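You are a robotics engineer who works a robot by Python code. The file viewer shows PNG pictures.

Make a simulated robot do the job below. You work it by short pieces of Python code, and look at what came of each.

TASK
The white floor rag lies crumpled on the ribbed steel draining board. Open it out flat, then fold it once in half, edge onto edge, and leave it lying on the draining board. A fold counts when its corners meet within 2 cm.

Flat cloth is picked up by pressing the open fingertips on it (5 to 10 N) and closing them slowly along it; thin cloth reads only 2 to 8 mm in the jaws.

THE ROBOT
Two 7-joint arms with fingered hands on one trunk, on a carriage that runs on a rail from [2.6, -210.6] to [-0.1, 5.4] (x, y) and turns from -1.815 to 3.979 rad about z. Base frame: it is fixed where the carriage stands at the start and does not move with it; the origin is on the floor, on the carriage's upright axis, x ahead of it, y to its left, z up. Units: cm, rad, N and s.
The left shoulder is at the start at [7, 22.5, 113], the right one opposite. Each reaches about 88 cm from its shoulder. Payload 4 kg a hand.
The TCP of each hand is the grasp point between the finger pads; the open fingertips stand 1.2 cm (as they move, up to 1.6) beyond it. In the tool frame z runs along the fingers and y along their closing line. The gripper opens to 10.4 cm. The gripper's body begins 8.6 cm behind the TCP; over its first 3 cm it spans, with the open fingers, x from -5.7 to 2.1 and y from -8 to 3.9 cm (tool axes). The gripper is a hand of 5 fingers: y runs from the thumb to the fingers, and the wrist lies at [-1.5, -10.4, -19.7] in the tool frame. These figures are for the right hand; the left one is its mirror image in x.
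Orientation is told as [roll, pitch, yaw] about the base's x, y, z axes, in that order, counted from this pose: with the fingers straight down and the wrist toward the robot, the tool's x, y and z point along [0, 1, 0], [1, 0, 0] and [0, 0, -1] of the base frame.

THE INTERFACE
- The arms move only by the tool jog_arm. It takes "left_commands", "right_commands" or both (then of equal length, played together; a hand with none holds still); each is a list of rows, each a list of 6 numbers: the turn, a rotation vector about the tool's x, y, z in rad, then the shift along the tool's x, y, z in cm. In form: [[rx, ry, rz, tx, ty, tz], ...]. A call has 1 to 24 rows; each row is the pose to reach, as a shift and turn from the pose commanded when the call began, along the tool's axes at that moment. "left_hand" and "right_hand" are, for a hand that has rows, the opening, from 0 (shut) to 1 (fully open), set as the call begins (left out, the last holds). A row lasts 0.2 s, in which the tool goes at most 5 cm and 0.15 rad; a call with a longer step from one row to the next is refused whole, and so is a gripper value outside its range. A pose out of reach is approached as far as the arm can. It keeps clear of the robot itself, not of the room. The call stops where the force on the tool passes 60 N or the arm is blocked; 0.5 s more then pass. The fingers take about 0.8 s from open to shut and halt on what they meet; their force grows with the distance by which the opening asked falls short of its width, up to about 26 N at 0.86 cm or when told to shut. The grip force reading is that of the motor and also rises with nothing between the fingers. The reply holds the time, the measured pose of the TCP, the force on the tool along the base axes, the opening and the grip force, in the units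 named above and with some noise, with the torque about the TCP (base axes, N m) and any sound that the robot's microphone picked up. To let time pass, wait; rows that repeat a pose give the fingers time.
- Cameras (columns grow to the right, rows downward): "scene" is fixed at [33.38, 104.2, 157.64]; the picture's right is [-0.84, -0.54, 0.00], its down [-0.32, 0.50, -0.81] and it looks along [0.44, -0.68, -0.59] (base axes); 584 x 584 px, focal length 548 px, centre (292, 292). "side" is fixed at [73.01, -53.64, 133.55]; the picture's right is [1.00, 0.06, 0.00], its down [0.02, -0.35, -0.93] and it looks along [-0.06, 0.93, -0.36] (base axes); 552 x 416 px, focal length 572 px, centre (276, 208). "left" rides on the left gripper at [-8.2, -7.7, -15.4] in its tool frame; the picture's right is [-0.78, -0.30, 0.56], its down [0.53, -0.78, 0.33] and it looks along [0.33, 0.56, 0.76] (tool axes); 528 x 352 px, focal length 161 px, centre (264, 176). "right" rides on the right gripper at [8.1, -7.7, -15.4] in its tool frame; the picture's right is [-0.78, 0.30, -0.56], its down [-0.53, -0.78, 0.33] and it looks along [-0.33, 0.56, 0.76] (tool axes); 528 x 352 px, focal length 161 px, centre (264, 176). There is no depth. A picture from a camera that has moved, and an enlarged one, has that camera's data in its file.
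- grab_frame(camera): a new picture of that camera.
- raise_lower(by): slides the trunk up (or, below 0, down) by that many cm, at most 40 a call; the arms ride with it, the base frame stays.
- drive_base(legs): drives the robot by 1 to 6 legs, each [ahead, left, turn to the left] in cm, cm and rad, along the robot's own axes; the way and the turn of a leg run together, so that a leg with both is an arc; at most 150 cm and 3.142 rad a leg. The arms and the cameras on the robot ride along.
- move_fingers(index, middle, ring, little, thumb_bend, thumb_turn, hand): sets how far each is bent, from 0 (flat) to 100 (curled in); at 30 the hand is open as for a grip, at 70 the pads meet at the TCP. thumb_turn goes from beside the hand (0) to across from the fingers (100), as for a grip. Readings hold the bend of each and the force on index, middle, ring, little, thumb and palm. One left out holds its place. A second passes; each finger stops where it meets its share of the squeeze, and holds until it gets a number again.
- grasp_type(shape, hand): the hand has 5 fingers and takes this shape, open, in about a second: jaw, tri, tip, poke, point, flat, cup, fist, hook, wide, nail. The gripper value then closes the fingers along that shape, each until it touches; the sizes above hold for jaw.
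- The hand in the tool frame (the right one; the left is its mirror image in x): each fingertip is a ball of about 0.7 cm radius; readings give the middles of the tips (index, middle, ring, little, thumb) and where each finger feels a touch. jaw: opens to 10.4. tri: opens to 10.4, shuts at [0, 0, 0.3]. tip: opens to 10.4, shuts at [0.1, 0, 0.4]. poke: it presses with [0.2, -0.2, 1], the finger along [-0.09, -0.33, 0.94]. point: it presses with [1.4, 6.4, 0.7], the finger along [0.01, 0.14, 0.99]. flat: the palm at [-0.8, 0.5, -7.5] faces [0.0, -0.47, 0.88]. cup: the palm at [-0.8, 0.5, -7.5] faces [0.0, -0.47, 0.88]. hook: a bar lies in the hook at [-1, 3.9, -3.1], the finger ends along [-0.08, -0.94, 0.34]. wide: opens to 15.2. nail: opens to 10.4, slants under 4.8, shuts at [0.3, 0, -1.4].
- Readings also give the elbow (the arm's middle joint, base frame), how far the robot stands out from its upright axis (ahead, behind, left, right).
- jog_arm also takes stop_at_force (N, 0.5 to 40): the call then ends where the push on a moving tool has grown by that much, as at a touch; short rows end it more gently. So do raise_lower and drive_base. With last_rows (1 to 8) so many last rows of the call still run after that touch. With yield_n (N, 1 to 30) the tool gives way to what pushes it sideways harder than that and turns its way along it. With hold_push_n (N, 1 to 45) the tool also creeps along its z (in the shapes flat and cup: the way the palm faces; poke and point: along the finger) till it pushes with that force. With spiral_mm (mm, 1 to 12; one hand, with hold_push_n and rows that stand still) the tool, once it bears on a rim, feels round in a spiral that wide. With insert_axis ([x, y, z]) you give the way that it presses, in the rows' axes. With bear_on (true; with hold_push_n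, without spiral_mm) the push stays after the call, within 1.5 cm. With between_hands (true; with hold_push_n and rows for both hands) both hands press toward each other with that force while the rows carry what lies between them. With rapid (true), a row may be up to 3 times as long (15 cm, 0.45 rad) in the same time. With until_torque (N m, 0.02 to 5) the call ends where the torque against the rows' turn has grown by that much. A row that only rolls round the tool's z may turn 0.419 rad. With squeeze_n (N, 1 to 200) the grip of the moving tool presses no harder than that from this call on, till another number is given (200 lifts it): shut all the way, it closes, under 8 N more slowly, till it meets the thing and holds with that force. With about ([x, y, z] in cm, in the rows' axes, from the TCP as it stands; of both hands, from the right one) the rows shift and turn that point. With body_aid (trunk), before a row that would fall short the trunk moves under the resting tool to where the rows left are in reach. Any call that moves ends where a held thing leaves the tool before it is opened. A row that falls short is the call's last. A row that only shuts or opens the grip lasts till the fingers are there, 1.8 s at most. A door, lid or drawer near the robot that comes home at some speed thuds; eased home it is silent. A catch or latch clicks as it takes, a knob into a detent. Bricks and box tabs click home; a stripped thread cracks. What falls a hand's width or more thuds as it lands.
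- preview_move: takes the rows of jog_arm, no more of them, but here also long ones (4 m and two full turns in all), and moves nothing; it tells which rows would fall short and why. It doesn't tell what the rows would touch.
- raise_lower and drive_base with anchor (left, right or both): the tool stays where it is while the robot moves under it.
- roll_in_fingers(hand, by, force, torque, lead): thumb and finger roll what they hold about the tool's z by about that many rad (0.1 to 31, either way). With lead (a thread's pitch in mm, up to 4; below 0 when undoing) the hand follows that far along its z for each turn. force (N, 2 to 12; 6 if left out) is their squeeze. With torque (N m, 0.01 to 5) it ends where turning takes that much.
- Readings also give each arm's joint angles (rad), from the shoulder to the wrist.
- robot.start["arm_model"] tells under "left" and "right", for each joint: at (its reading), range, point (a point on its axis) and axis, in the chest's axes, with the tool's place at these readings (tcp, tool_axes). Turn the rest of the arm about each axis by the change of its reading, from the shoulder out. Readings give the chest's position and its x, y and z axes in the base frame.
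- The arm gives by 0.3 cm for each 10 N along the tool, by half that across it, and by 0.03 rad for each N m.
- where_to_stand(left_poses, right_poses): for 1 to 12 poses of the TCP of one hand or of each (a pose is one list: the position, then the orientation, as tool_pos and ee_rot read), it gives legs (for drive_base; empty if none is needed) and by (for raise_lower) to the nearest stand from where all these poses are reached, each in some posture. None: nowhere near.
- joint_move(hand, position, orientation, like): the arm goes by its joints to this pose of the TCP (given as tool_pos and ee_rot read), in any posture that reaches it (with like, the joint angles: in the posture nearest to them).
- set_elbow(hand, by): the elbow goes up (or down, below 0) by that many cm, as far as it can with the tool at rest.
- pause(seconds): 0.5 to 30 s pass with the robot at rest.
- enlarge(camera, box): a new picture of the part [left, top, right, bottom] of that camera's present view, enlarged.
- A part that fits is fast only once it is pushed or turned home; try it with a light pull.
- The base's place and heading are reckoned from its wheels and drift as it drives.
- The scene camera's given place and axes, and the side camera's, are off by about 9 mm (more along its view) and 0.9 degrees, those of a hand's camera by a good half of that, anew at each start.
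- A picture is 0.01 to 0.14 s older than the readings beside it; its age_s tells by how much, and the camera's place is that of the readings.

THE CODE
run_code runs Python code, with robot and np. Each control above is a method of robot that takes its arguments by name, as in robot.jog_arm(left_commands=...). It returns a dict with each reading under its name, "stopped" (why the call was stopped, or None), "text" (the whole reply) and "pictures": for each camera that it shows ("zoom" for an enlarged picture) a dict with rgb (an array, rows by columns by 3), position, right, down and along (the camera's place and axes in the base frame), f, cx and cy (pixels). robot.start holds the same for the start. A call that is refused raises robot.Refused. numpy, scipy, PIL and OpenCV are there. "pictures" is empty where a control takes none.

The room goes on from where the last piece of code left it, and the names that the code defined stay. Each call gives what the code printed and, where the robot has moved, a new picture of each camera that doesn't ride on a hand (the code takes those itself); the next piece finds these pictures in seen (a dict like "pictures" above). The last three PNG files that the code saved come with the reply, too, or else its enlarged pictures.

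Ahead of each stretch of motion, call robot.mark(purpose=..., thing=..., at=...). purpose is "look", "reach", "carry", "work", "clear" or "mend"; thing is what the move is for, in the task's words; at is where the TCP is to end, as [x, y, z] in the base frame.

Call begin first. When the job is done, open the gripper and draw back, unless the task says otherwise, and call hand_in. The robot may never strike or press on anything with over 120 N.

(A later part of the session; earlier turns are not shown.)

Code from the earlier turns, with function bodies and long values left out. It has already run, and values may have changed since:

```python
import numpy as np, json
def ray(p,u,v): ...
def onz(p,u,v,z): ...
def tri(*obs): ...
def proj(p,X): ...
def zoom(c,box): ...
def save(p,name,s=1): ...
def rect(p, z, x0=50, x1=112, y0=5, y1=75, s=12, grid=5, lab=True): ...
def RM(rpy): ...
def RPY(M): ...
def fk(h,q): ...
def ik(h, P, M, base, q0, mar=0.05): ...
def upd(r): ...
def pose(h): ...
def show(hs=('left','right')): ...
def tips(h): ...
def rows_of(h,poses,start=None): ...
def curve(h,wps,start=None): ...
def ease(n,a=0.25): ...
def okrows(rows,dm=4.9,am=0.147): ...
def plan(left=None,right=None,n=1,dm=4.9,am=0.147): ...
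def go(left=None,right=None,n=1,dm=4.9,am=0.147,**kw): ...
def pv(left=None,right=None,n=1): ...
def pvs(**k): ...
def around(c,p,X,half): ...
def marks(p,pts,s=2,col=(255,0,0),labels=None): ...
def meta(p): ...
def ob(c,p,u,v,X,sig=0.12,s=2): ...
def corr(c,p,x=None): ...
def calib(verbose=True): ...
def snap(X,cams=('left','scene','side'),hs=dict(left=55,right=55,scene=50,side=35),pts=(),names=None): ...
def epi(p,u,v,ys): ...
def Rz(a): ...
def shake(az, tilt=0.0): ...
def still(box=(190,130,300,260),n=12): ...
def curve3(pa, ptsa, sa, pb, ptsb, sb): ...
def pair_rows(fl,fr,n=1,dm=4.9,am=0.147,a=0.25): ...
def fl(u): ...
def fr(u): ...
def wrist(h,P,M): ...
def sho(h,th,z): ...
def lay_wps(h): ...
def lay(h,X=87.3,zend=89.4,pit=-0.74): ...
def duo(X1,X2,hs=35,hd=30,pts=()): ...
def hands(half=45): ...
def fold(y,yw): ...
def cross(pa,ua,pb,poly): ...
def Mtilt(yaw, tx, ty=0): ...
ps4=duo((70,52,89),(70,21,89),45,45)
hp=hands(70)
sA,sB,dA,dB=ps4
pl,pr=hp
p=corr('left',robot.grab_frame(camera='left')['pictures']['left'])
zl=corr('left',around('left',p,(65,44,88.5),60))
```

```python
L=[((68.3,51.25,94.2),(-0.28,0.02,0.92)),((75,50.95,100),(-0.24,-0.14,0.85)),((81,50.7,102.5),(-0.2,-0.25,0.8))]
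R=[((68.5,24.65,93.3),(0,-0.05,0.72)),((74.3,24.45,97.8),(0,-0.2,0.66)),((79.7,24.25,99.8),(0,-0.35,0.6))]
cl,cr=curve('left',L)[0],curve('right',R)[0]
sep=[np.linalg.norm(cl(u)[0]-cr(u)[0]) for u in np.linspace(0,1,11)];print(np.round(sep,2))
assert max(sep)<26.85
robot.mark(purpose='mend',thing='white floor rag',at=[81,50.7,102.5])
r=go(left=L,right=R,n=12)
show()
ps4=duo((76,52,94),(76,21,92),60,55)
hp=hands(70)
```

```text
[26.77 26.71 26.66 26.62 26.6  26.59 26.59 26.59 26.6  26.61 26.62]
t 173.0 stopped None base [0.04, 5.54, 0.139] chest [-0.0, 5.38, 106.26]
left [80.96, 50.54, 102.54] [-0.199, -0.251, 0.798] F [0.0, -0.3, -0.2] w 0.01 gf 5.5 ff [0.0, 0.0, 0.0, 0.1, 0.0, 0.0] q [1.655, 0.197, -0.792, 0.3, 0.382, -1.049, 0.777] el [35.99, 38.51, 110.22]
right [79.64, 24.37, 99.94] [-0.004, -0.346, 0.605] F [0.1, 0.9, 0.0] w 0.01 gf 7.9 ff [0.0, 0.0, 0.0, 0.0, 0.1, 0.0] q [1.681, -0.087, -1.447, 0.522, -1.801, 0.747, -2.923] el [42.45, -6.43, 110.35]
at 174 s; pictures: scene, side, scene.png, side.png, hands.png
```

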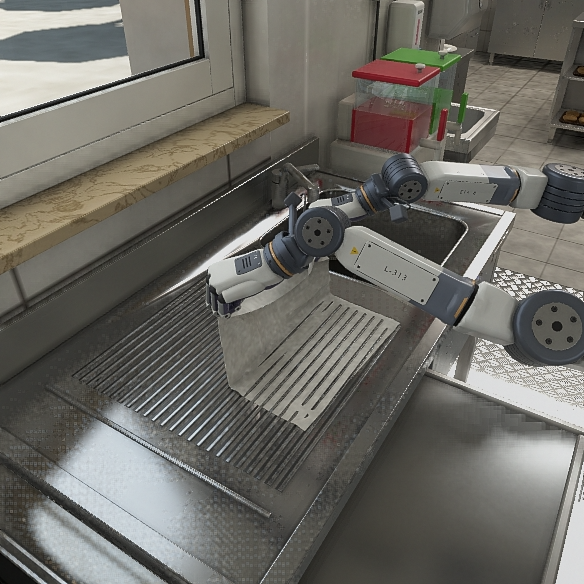

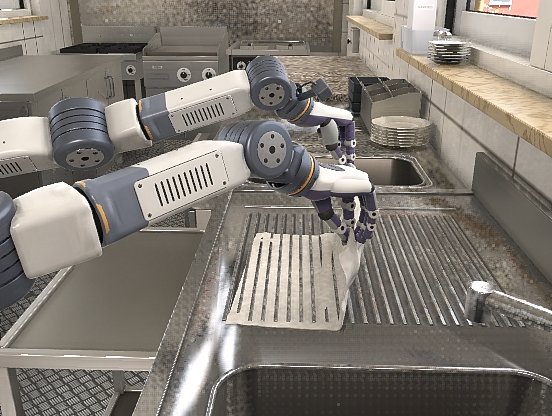

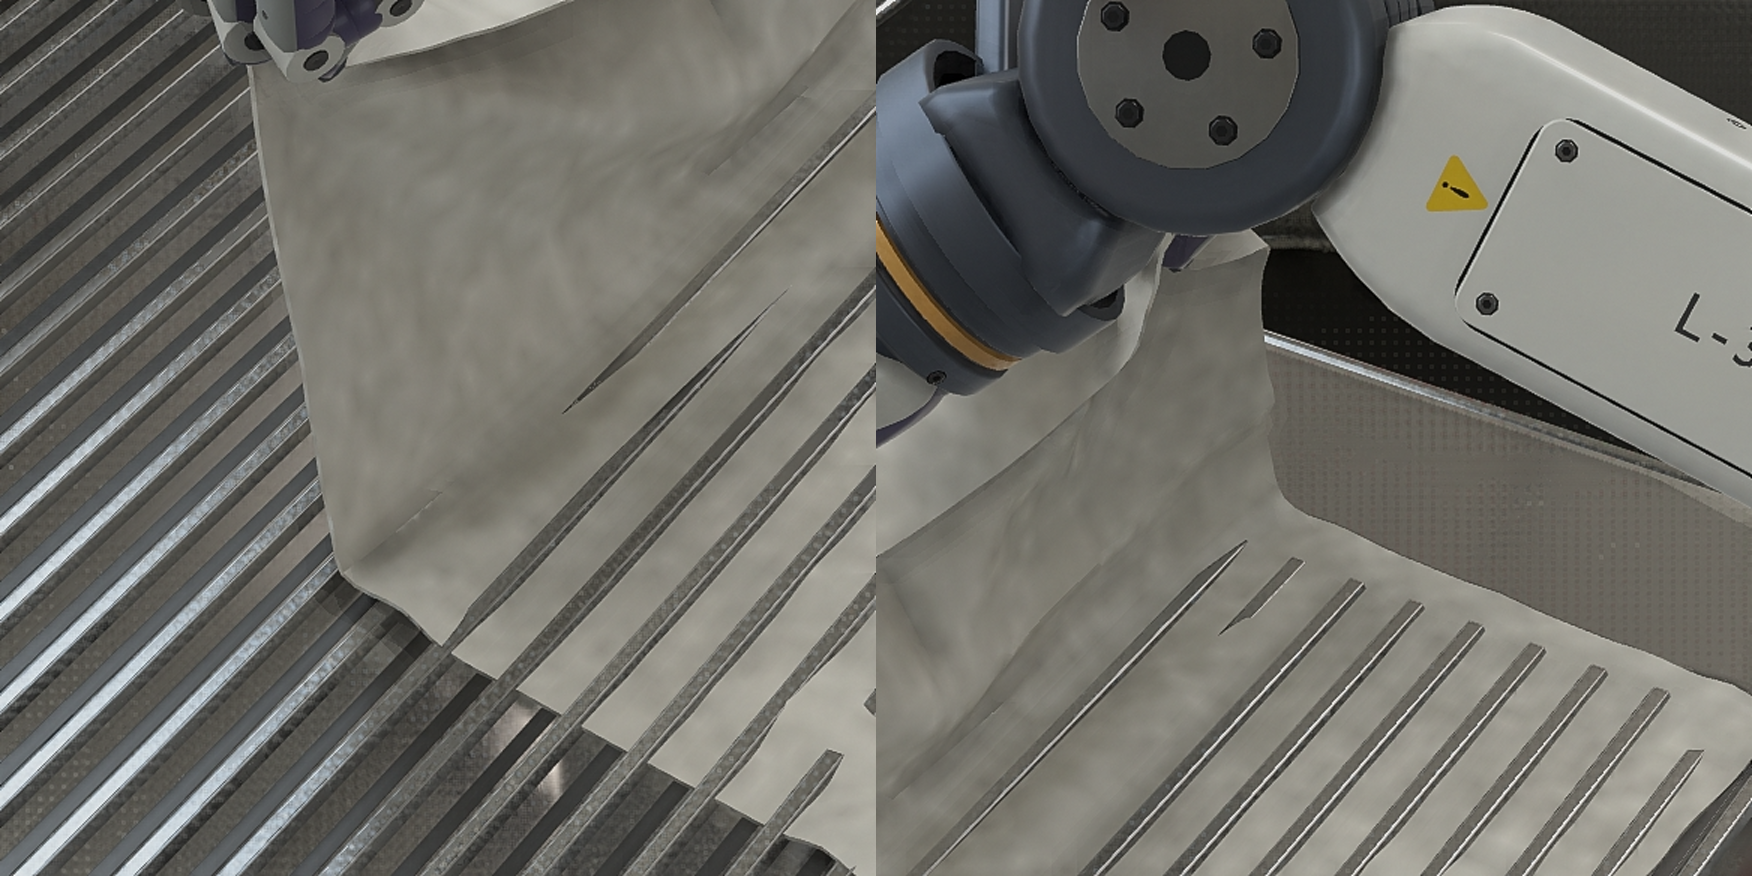

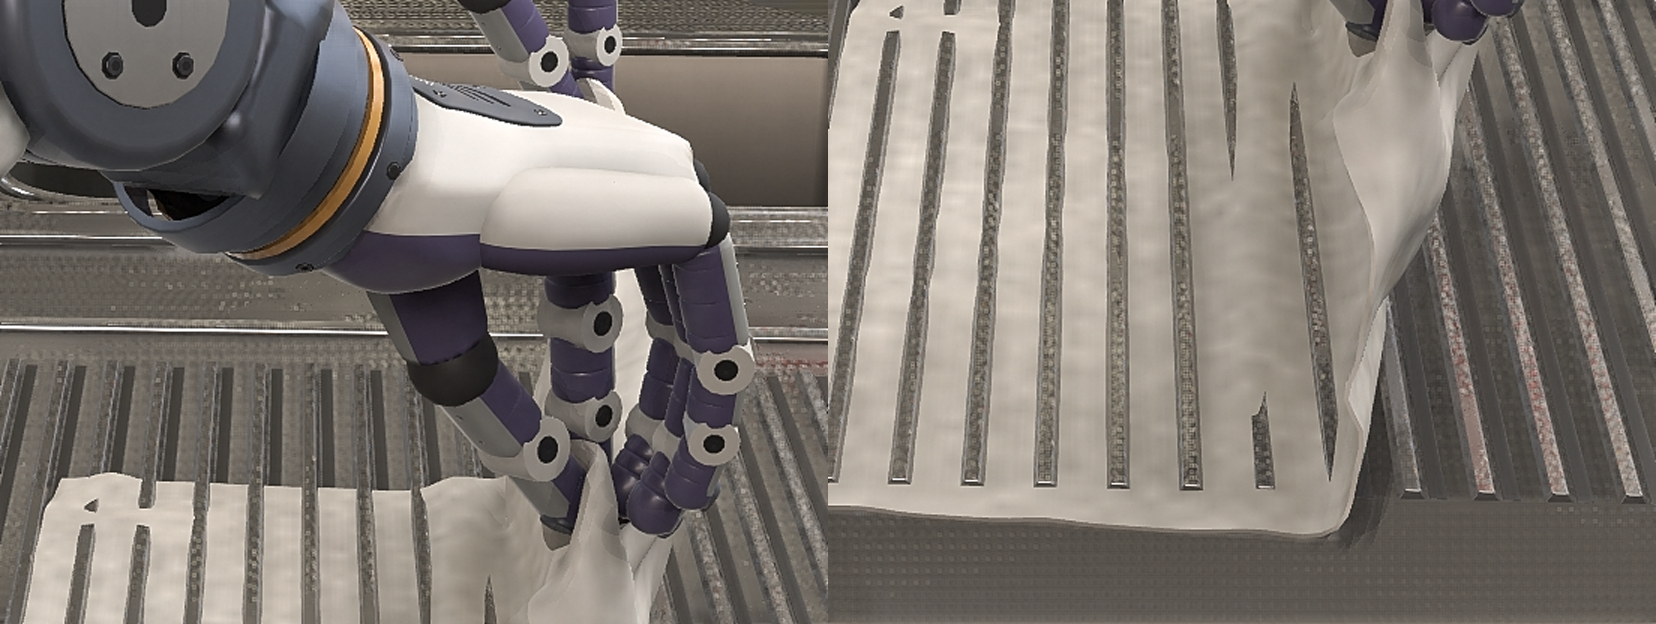

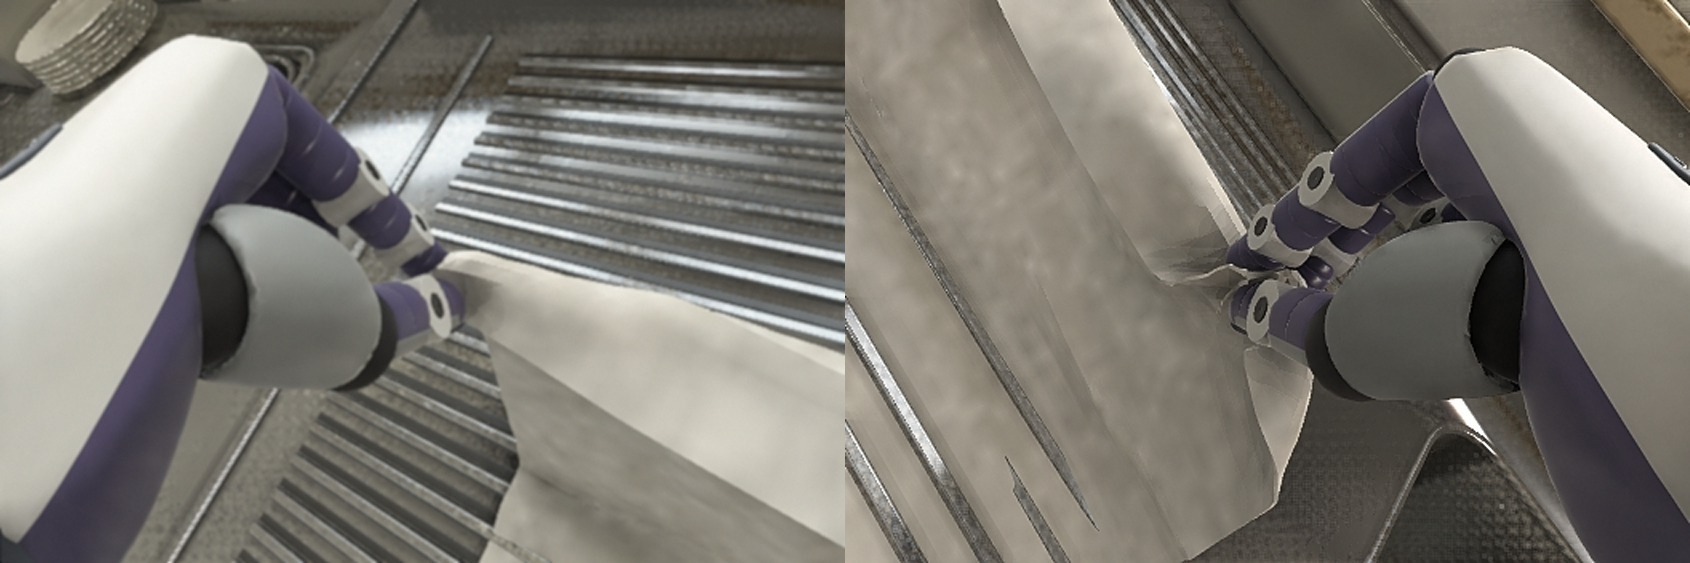

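```python
L=[((82.3,50.6,99.8),(-0.2,-0.3,0.78)),((82.6,50.55,96.6),(-0.2,-0.33,0.75))]
R=[((81.1,24.2,98.2),(0,-0.38,0.58)),((81.5,24.15,95.8),(0,-0.4,0.55))]
t=pvs(left=L,right=R,n=6);print(t)
if 'every row' in t[1]:
    r=go(left=L,right=R,n=6)
    show()
    ps4=duo((78,52,91),(76,21,90),50,50)
```

```text
(6, 'every row is in reach')
t 175.8 stopped None base [0.04, 5.54, 0.139] chest [-0.0, 5.39, 106.26]
left [82.61, 50.69, 96.6] [-0.2, -0.333, 0.747] F [0.6, -0.6, 0.3] w 0.01 gf 5.7 ff [0.1, 0.1, 0.1, 0.0, 0.1, 0.0] q [1.501, 0.246, -0.81, 0.436, 0.333, -0.929, 0.841] el [35.85, 40.19, 105.36]
right [81.59, 24.22, 95.81] [-0.001, -0.399, 0.551] F [0.4, -0.4, 0.3] w 0.01 gf 8.1 ff [0.0, 0.1, 0.0, 0.0, 0.0, 0.0] q [1.613, -0.093, -1.506, 0.506, -1.89, 0.62, -2.812] el [42.54, -6.43, 107.88]
at 176 s; pictures: scene, side, scene.png, side.png
```

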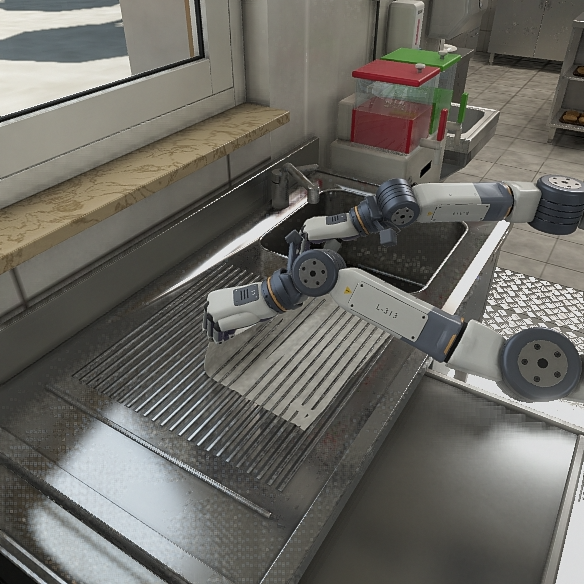

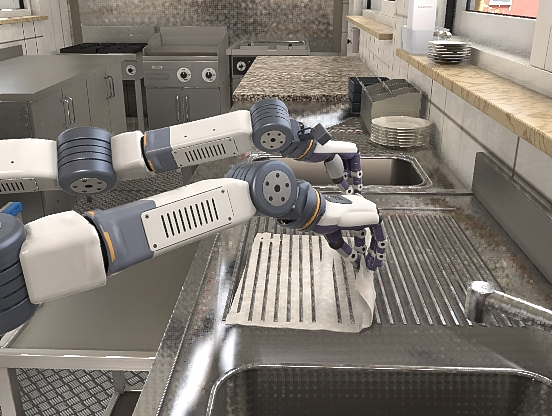

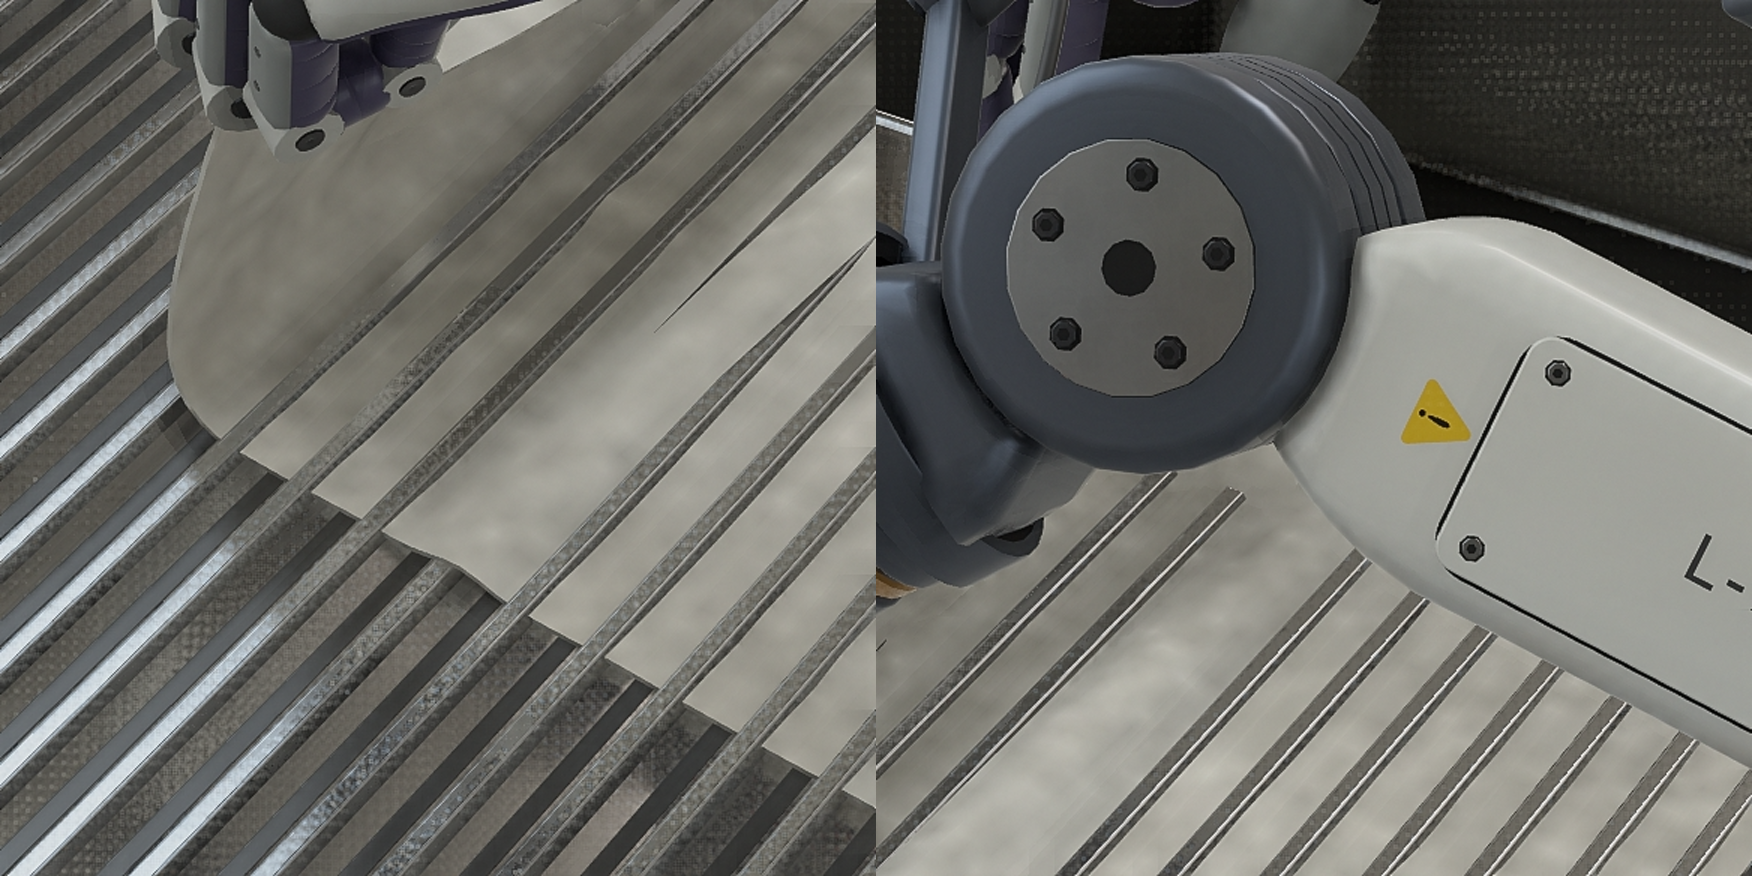

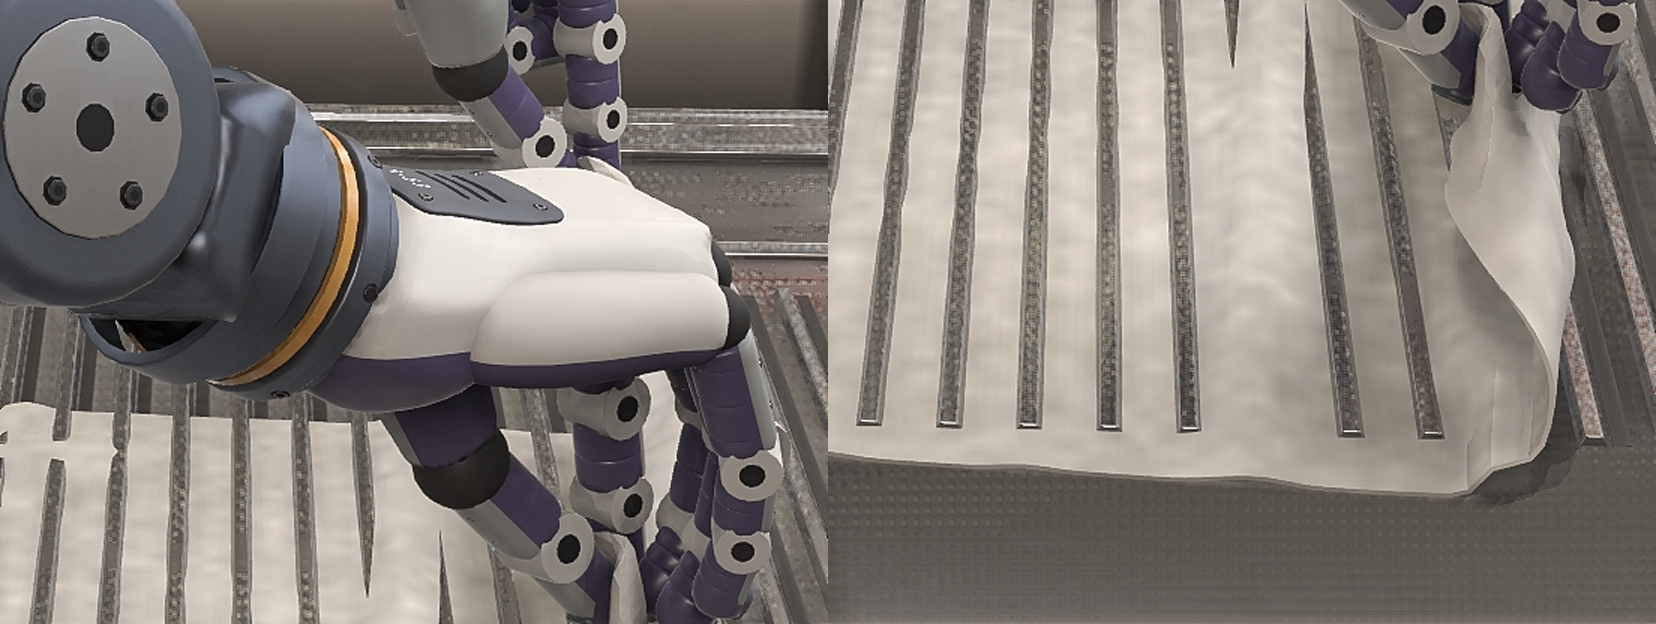

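```python
L=[((76,50.9,94.2),(-0.25,-0.12,0.85)),((68,51.3,91.6),(-0.28,0.1,0.95))]
R=[((76,24.45,94.2),(0,-0.18,0.63)),((69.2,24.75,91.9),(0,0.1,0.72))]
t=pvs(left=L,right=R,n=12);print(t)
cl,cr=curve('left',L)[0],curve('right',R)[0]
sep=[np.linalg.norm(cl(u)[0]-cr(u)[0]) for u in np.linspace(0,1,11)];print(np.round(sep,2))
if 'every row' in t[1] and max(sep)<26.8:
    robot.mark(purpose='work',thing='white floor rag',at=[68,51.3,91.6])
    r=go(left=L,right=R,n=12)
    show()
    ps4=duo((72,52,89),(71,21,89),50,50)
    hp=hands(80)
```

```text
(12, 'every row is in reach')
[26.5  26.48 26.46 26.45 26.44 26.43 26.44 26.45 26.48 26.52 26.58]
t 179.1 stopped None base [0.04, 5.54, 0.139] chest [-0.06, 5.42, 106.53]
left [67.88, 51.16, 91.78] [-0.283, 0.098, 0.955] F [-0.2, -0.4, -0.1] w 0.01 gf 6.2 ff [0.1, 0.0, 0.0, 0.0, 0.1, 0.0] q [1.208, 0.602, -0.661, 1.168, 0.593, -1.55, 1.114] el [28.27, 50.3, 97.35]
right [69.14, 24.68, 91.82] [0.004, 0.1, 0.723] F [0.2, 0.1, 0.0] w 0.01 gf 8.1 ff [0.0, 0.1, 0.0, 0.0, 0.0, 0.1] q [1.644, -0.11, -1.482, 0.644, -1.688, 1.141, -2.95] el [42.57, -5.61, 109.12]
at 179 s; pictures: scene, side, scene.png, side.png, hands.png
```

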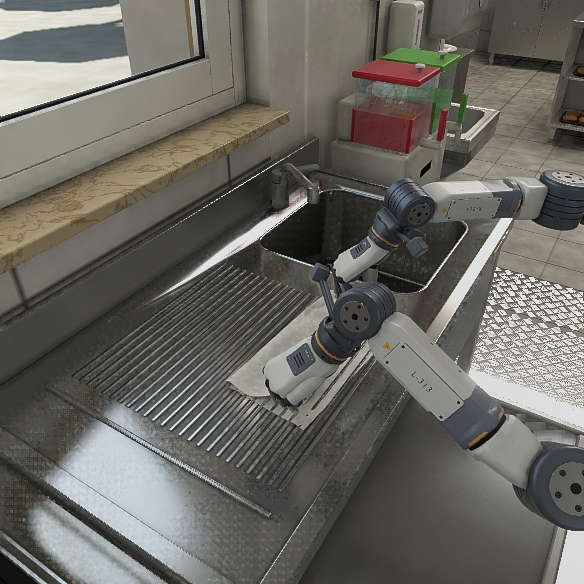

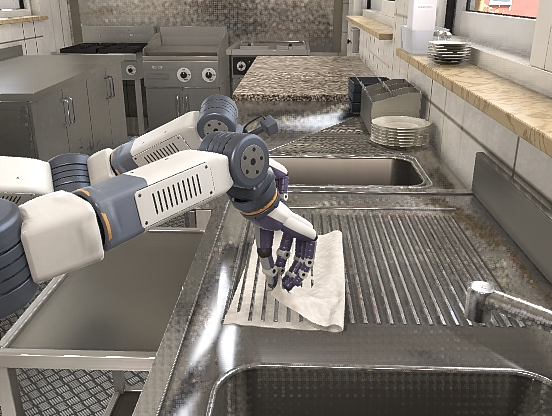

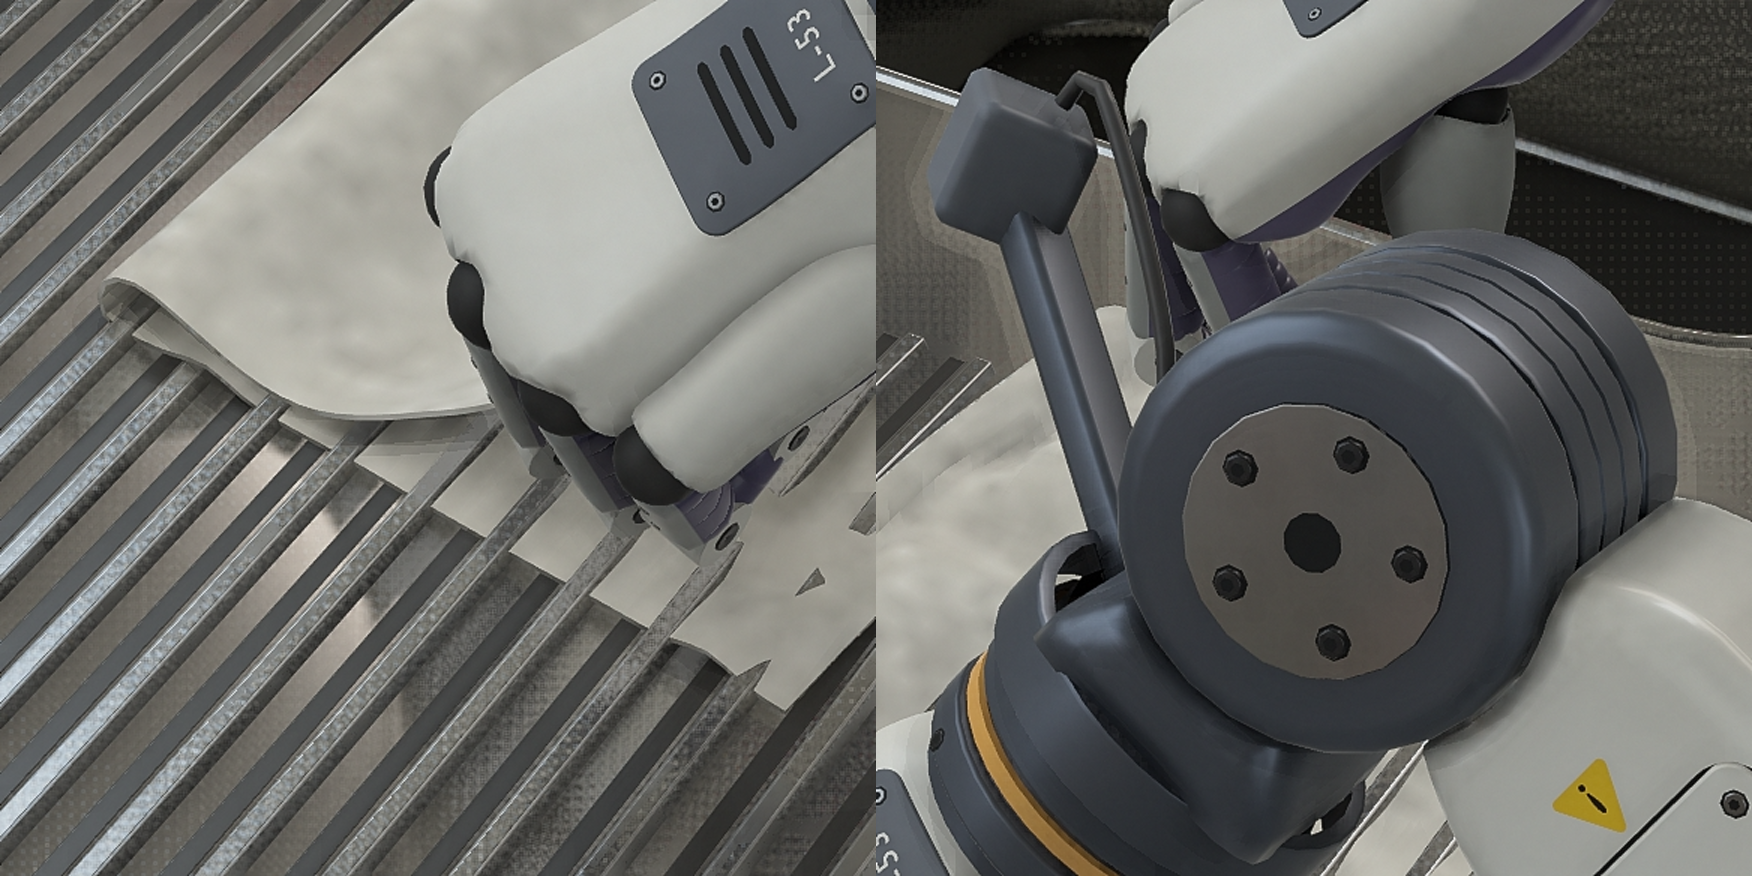

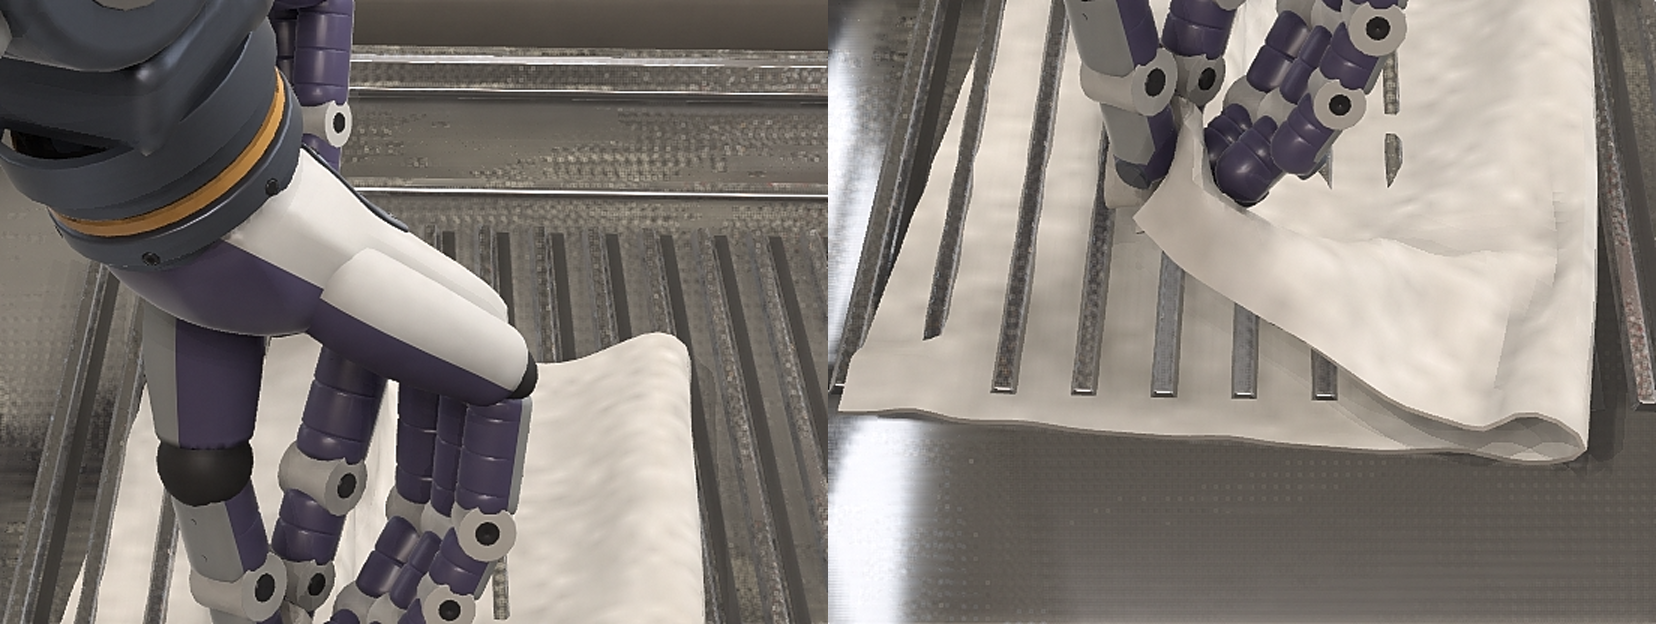

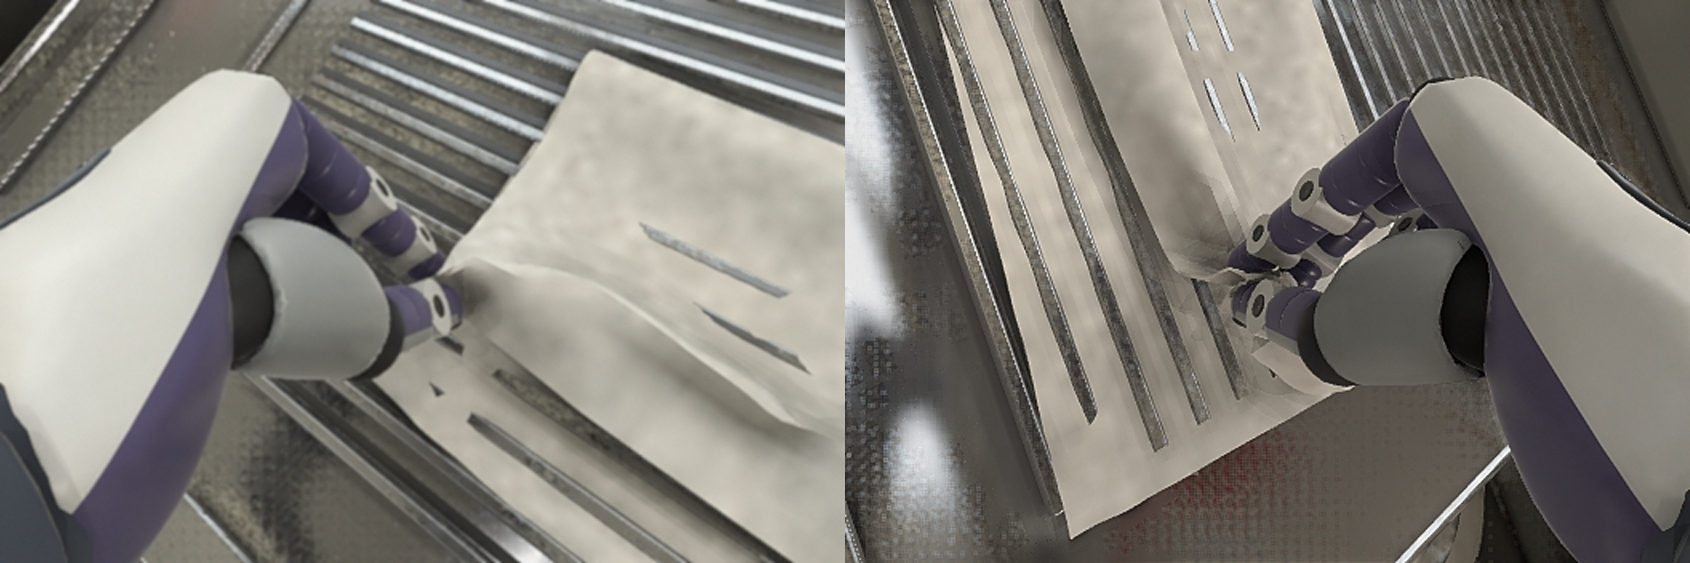

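```python
sA,sB,dA,dB=ps4
pl,pr=hp
print('free L',onz(sA,785/1.5,711/1.5,87.3))
print('free R',onz(dB,(838-828)/1.5,410/1.5,87.3),onz(pr,(1070-845)/1.6,540/1.6,87.3))
print('nose L',onz(sA,100/1.5,297/1.5,88.1),onz(dA,690/1.5,360/1.5,88.1),tri((sA,105/1.5,282/1.5),(pl,592/1.6,50/1.6)))
print('nose R',onz(dB,(1587-828)/1.5,447/1.5,87.7),onz(dB,(1594-828)/1.5,100/1.5,88))
def sidelen(p,uv,y0,y1,off=0,s=1.5):
    # points on a near-vertical plane y(x)
    out=[]
    for (u,v) in uv:
        A=onz(p,(u-off)/s,(v)/s,87.0);C=np.array(p['position']);dv=A-C
        X=A
        for k in range(5):
            y=y0+(X[0]-63)*y1;X=C+dv*(y-C[1])/dv[1]
        out.append(X)
    out=np.array(out);return out,np.cumsum(np.linalg.norm(np.diff(out,axis=0),axis=1))
o,l=sidelen(sA,[(785,711),(740,678),(700,645),(595,597),(433,510),(280,422),(215,375),(185,358),(150,345),(120,325),(102,305),(103,285),(120,279),(150,298),(215,355),(280,398),(330,414),(400,417),(495,407)],52.75,-0.035)
print(np.c_[o,np.r_[0,l]])
ps=snap((77,51.5,88),('scene',),dict(scene=22))
ps.update(snap((76.5,18.5,88),('side',),dict(side=16)))
```

```text
free L [63.93 52.78 87.3 ]
free R [61.55 19.06 87.3 ] [61.63 19.38 87.3 ]
nose L [80.5  51.79 88.1 ] [80.64 51.06 88.1 ] (array([80.43, 51.61, 88.33]), [0.07, 0.07])
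nose R [78.93 17.81 87.7 ] [80.08 34.47 88.  ]
[[63.97 52.72 87.22  0.  ]
 [64.96 52.68 87.46  1.02]
 [65.85 52.65 87.78  1.97]
 [68.23 52.57 87.55  4.36]
 [72.01 52.43 87.56  8.14]
 [75.71 52.31 87.74 11.84]
 [77.29 52.25 88.1  13.47]
 [78.05 52.22 88.13 14.22]
 [78.95 52.19 87.96 15.14]
 [79.7  52.17 88.08 15.9 ]
 [80.13 52.15 88.39 16.43]
 [80.05 52.15 88.99 17.04]
 [79.57 52.17 89.42 17.68]
 [78.82 52.2  89.33 18.44]
 [77.25 52.25 88.68 20.14]
 [75.66 52.31 88.43 21.75]
 [74.42 52.35 88.73 23.03]
 [72.69 52.41 89.69 25.  ]
 [70.42 52.49 91.32 27.8 ]]
at 179 s; pictures: scene.png, side.png
```

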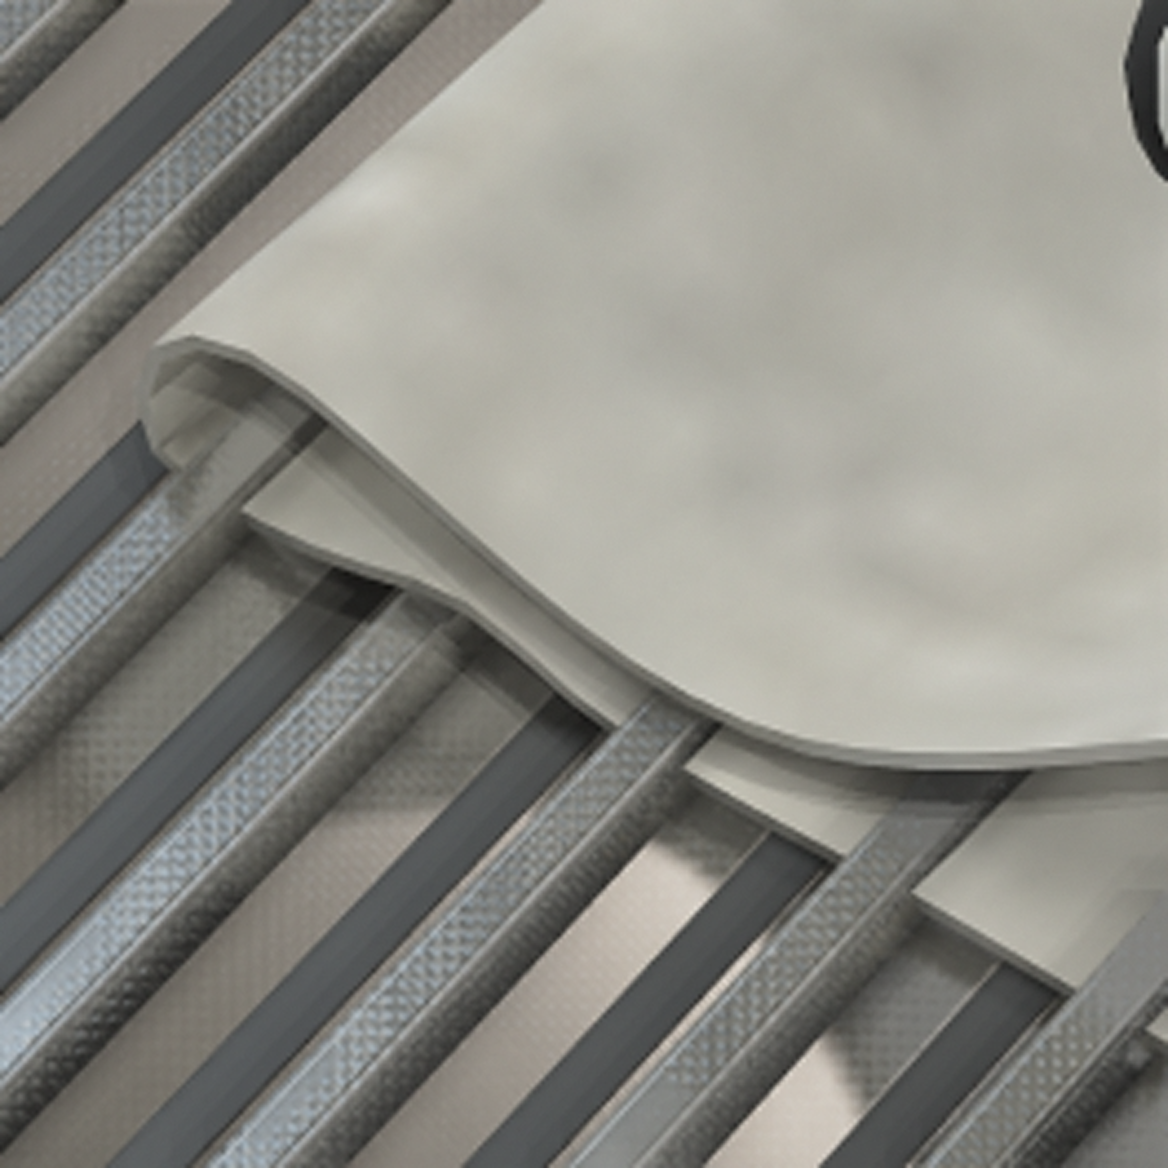

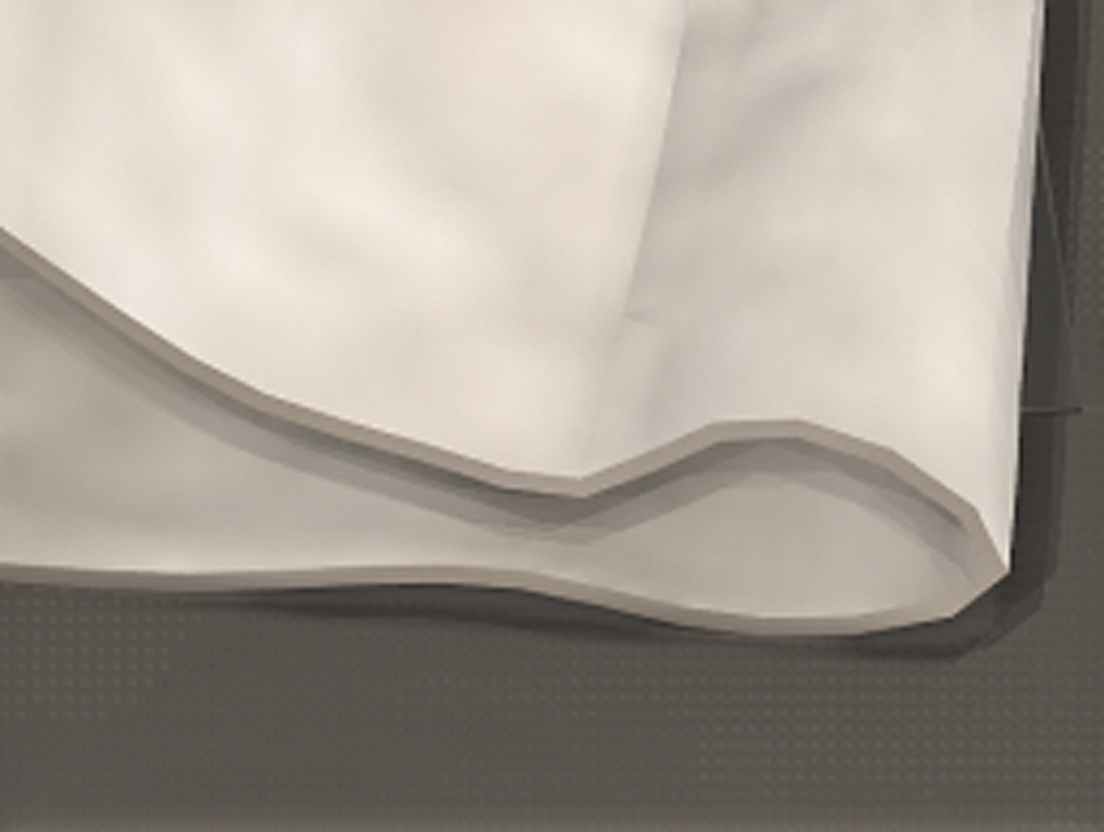

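```python
L=[((65.8,51.35,90.6),(-0.28,0.1,0.95)),((64.8,51.4,89.4),(-0.28,0.1,0.95))]
R=[((67.1,24.75,90.9),(0,0.05,0.75)),((66.4,24.75,89.4),(0,0.0,0.78))]
t=pvs(left=L,right=R,n=7);print(t)
if 'every row' in t[1]:
    robot.mark(purpose='work',thing='white floor rag',at=[64.8,51.4,89.4])
    r=go(left=L,right=R,n=7)
    show();print(tips('right'),r['right_bend'])
    ps4=duo((72,52,89),(70,21,89),50,50)
    hp=hands(60)
```

```text
(7, 'every row is in reach')
t 180.9 stopped None base [0.04, 5.54, 0.139] chest [-0.03, 5.4, 106.08]
left [64.85, 51.53, 89.39] [-0.278, 0.104, 0.945] F [-0.2, -0.2, -0.4] w 0.01 gf 6.2 ff [0.0, 0.0, 0.1, 0.0, 0.0, 0.0] q [1.117, 0.696, -0.66, 1.323, 0.648, -1.562, 1.162] el [25.6, 52.75, 95.91]
right [66.5, 24.72, 89.6] [0.0, 0.001, 0.78] F [0.6, 0.7, -0.4] w 0.01 gf 8.1 ff [0.0, 0.0, 0.1, 0.0, 0.1, 0.1] q [1.587, 0.058, -1.489, 1.012, -1.819, 1.038, -2.775] el [43.66, -11.13, 106.92]
[[66.28 25.45 89.06]
 [67.62 24.24 89.16]
 [68.5  22.72 89.6 ]
 [69.67 21.83 90.74]
 [65.95 24.16 89.37]] [68.0, 71.0, 72.0, 72.0, 70.0, 100.0]
at 181 s; pictures: scene, side, scene.png, side.png, hands.png
```

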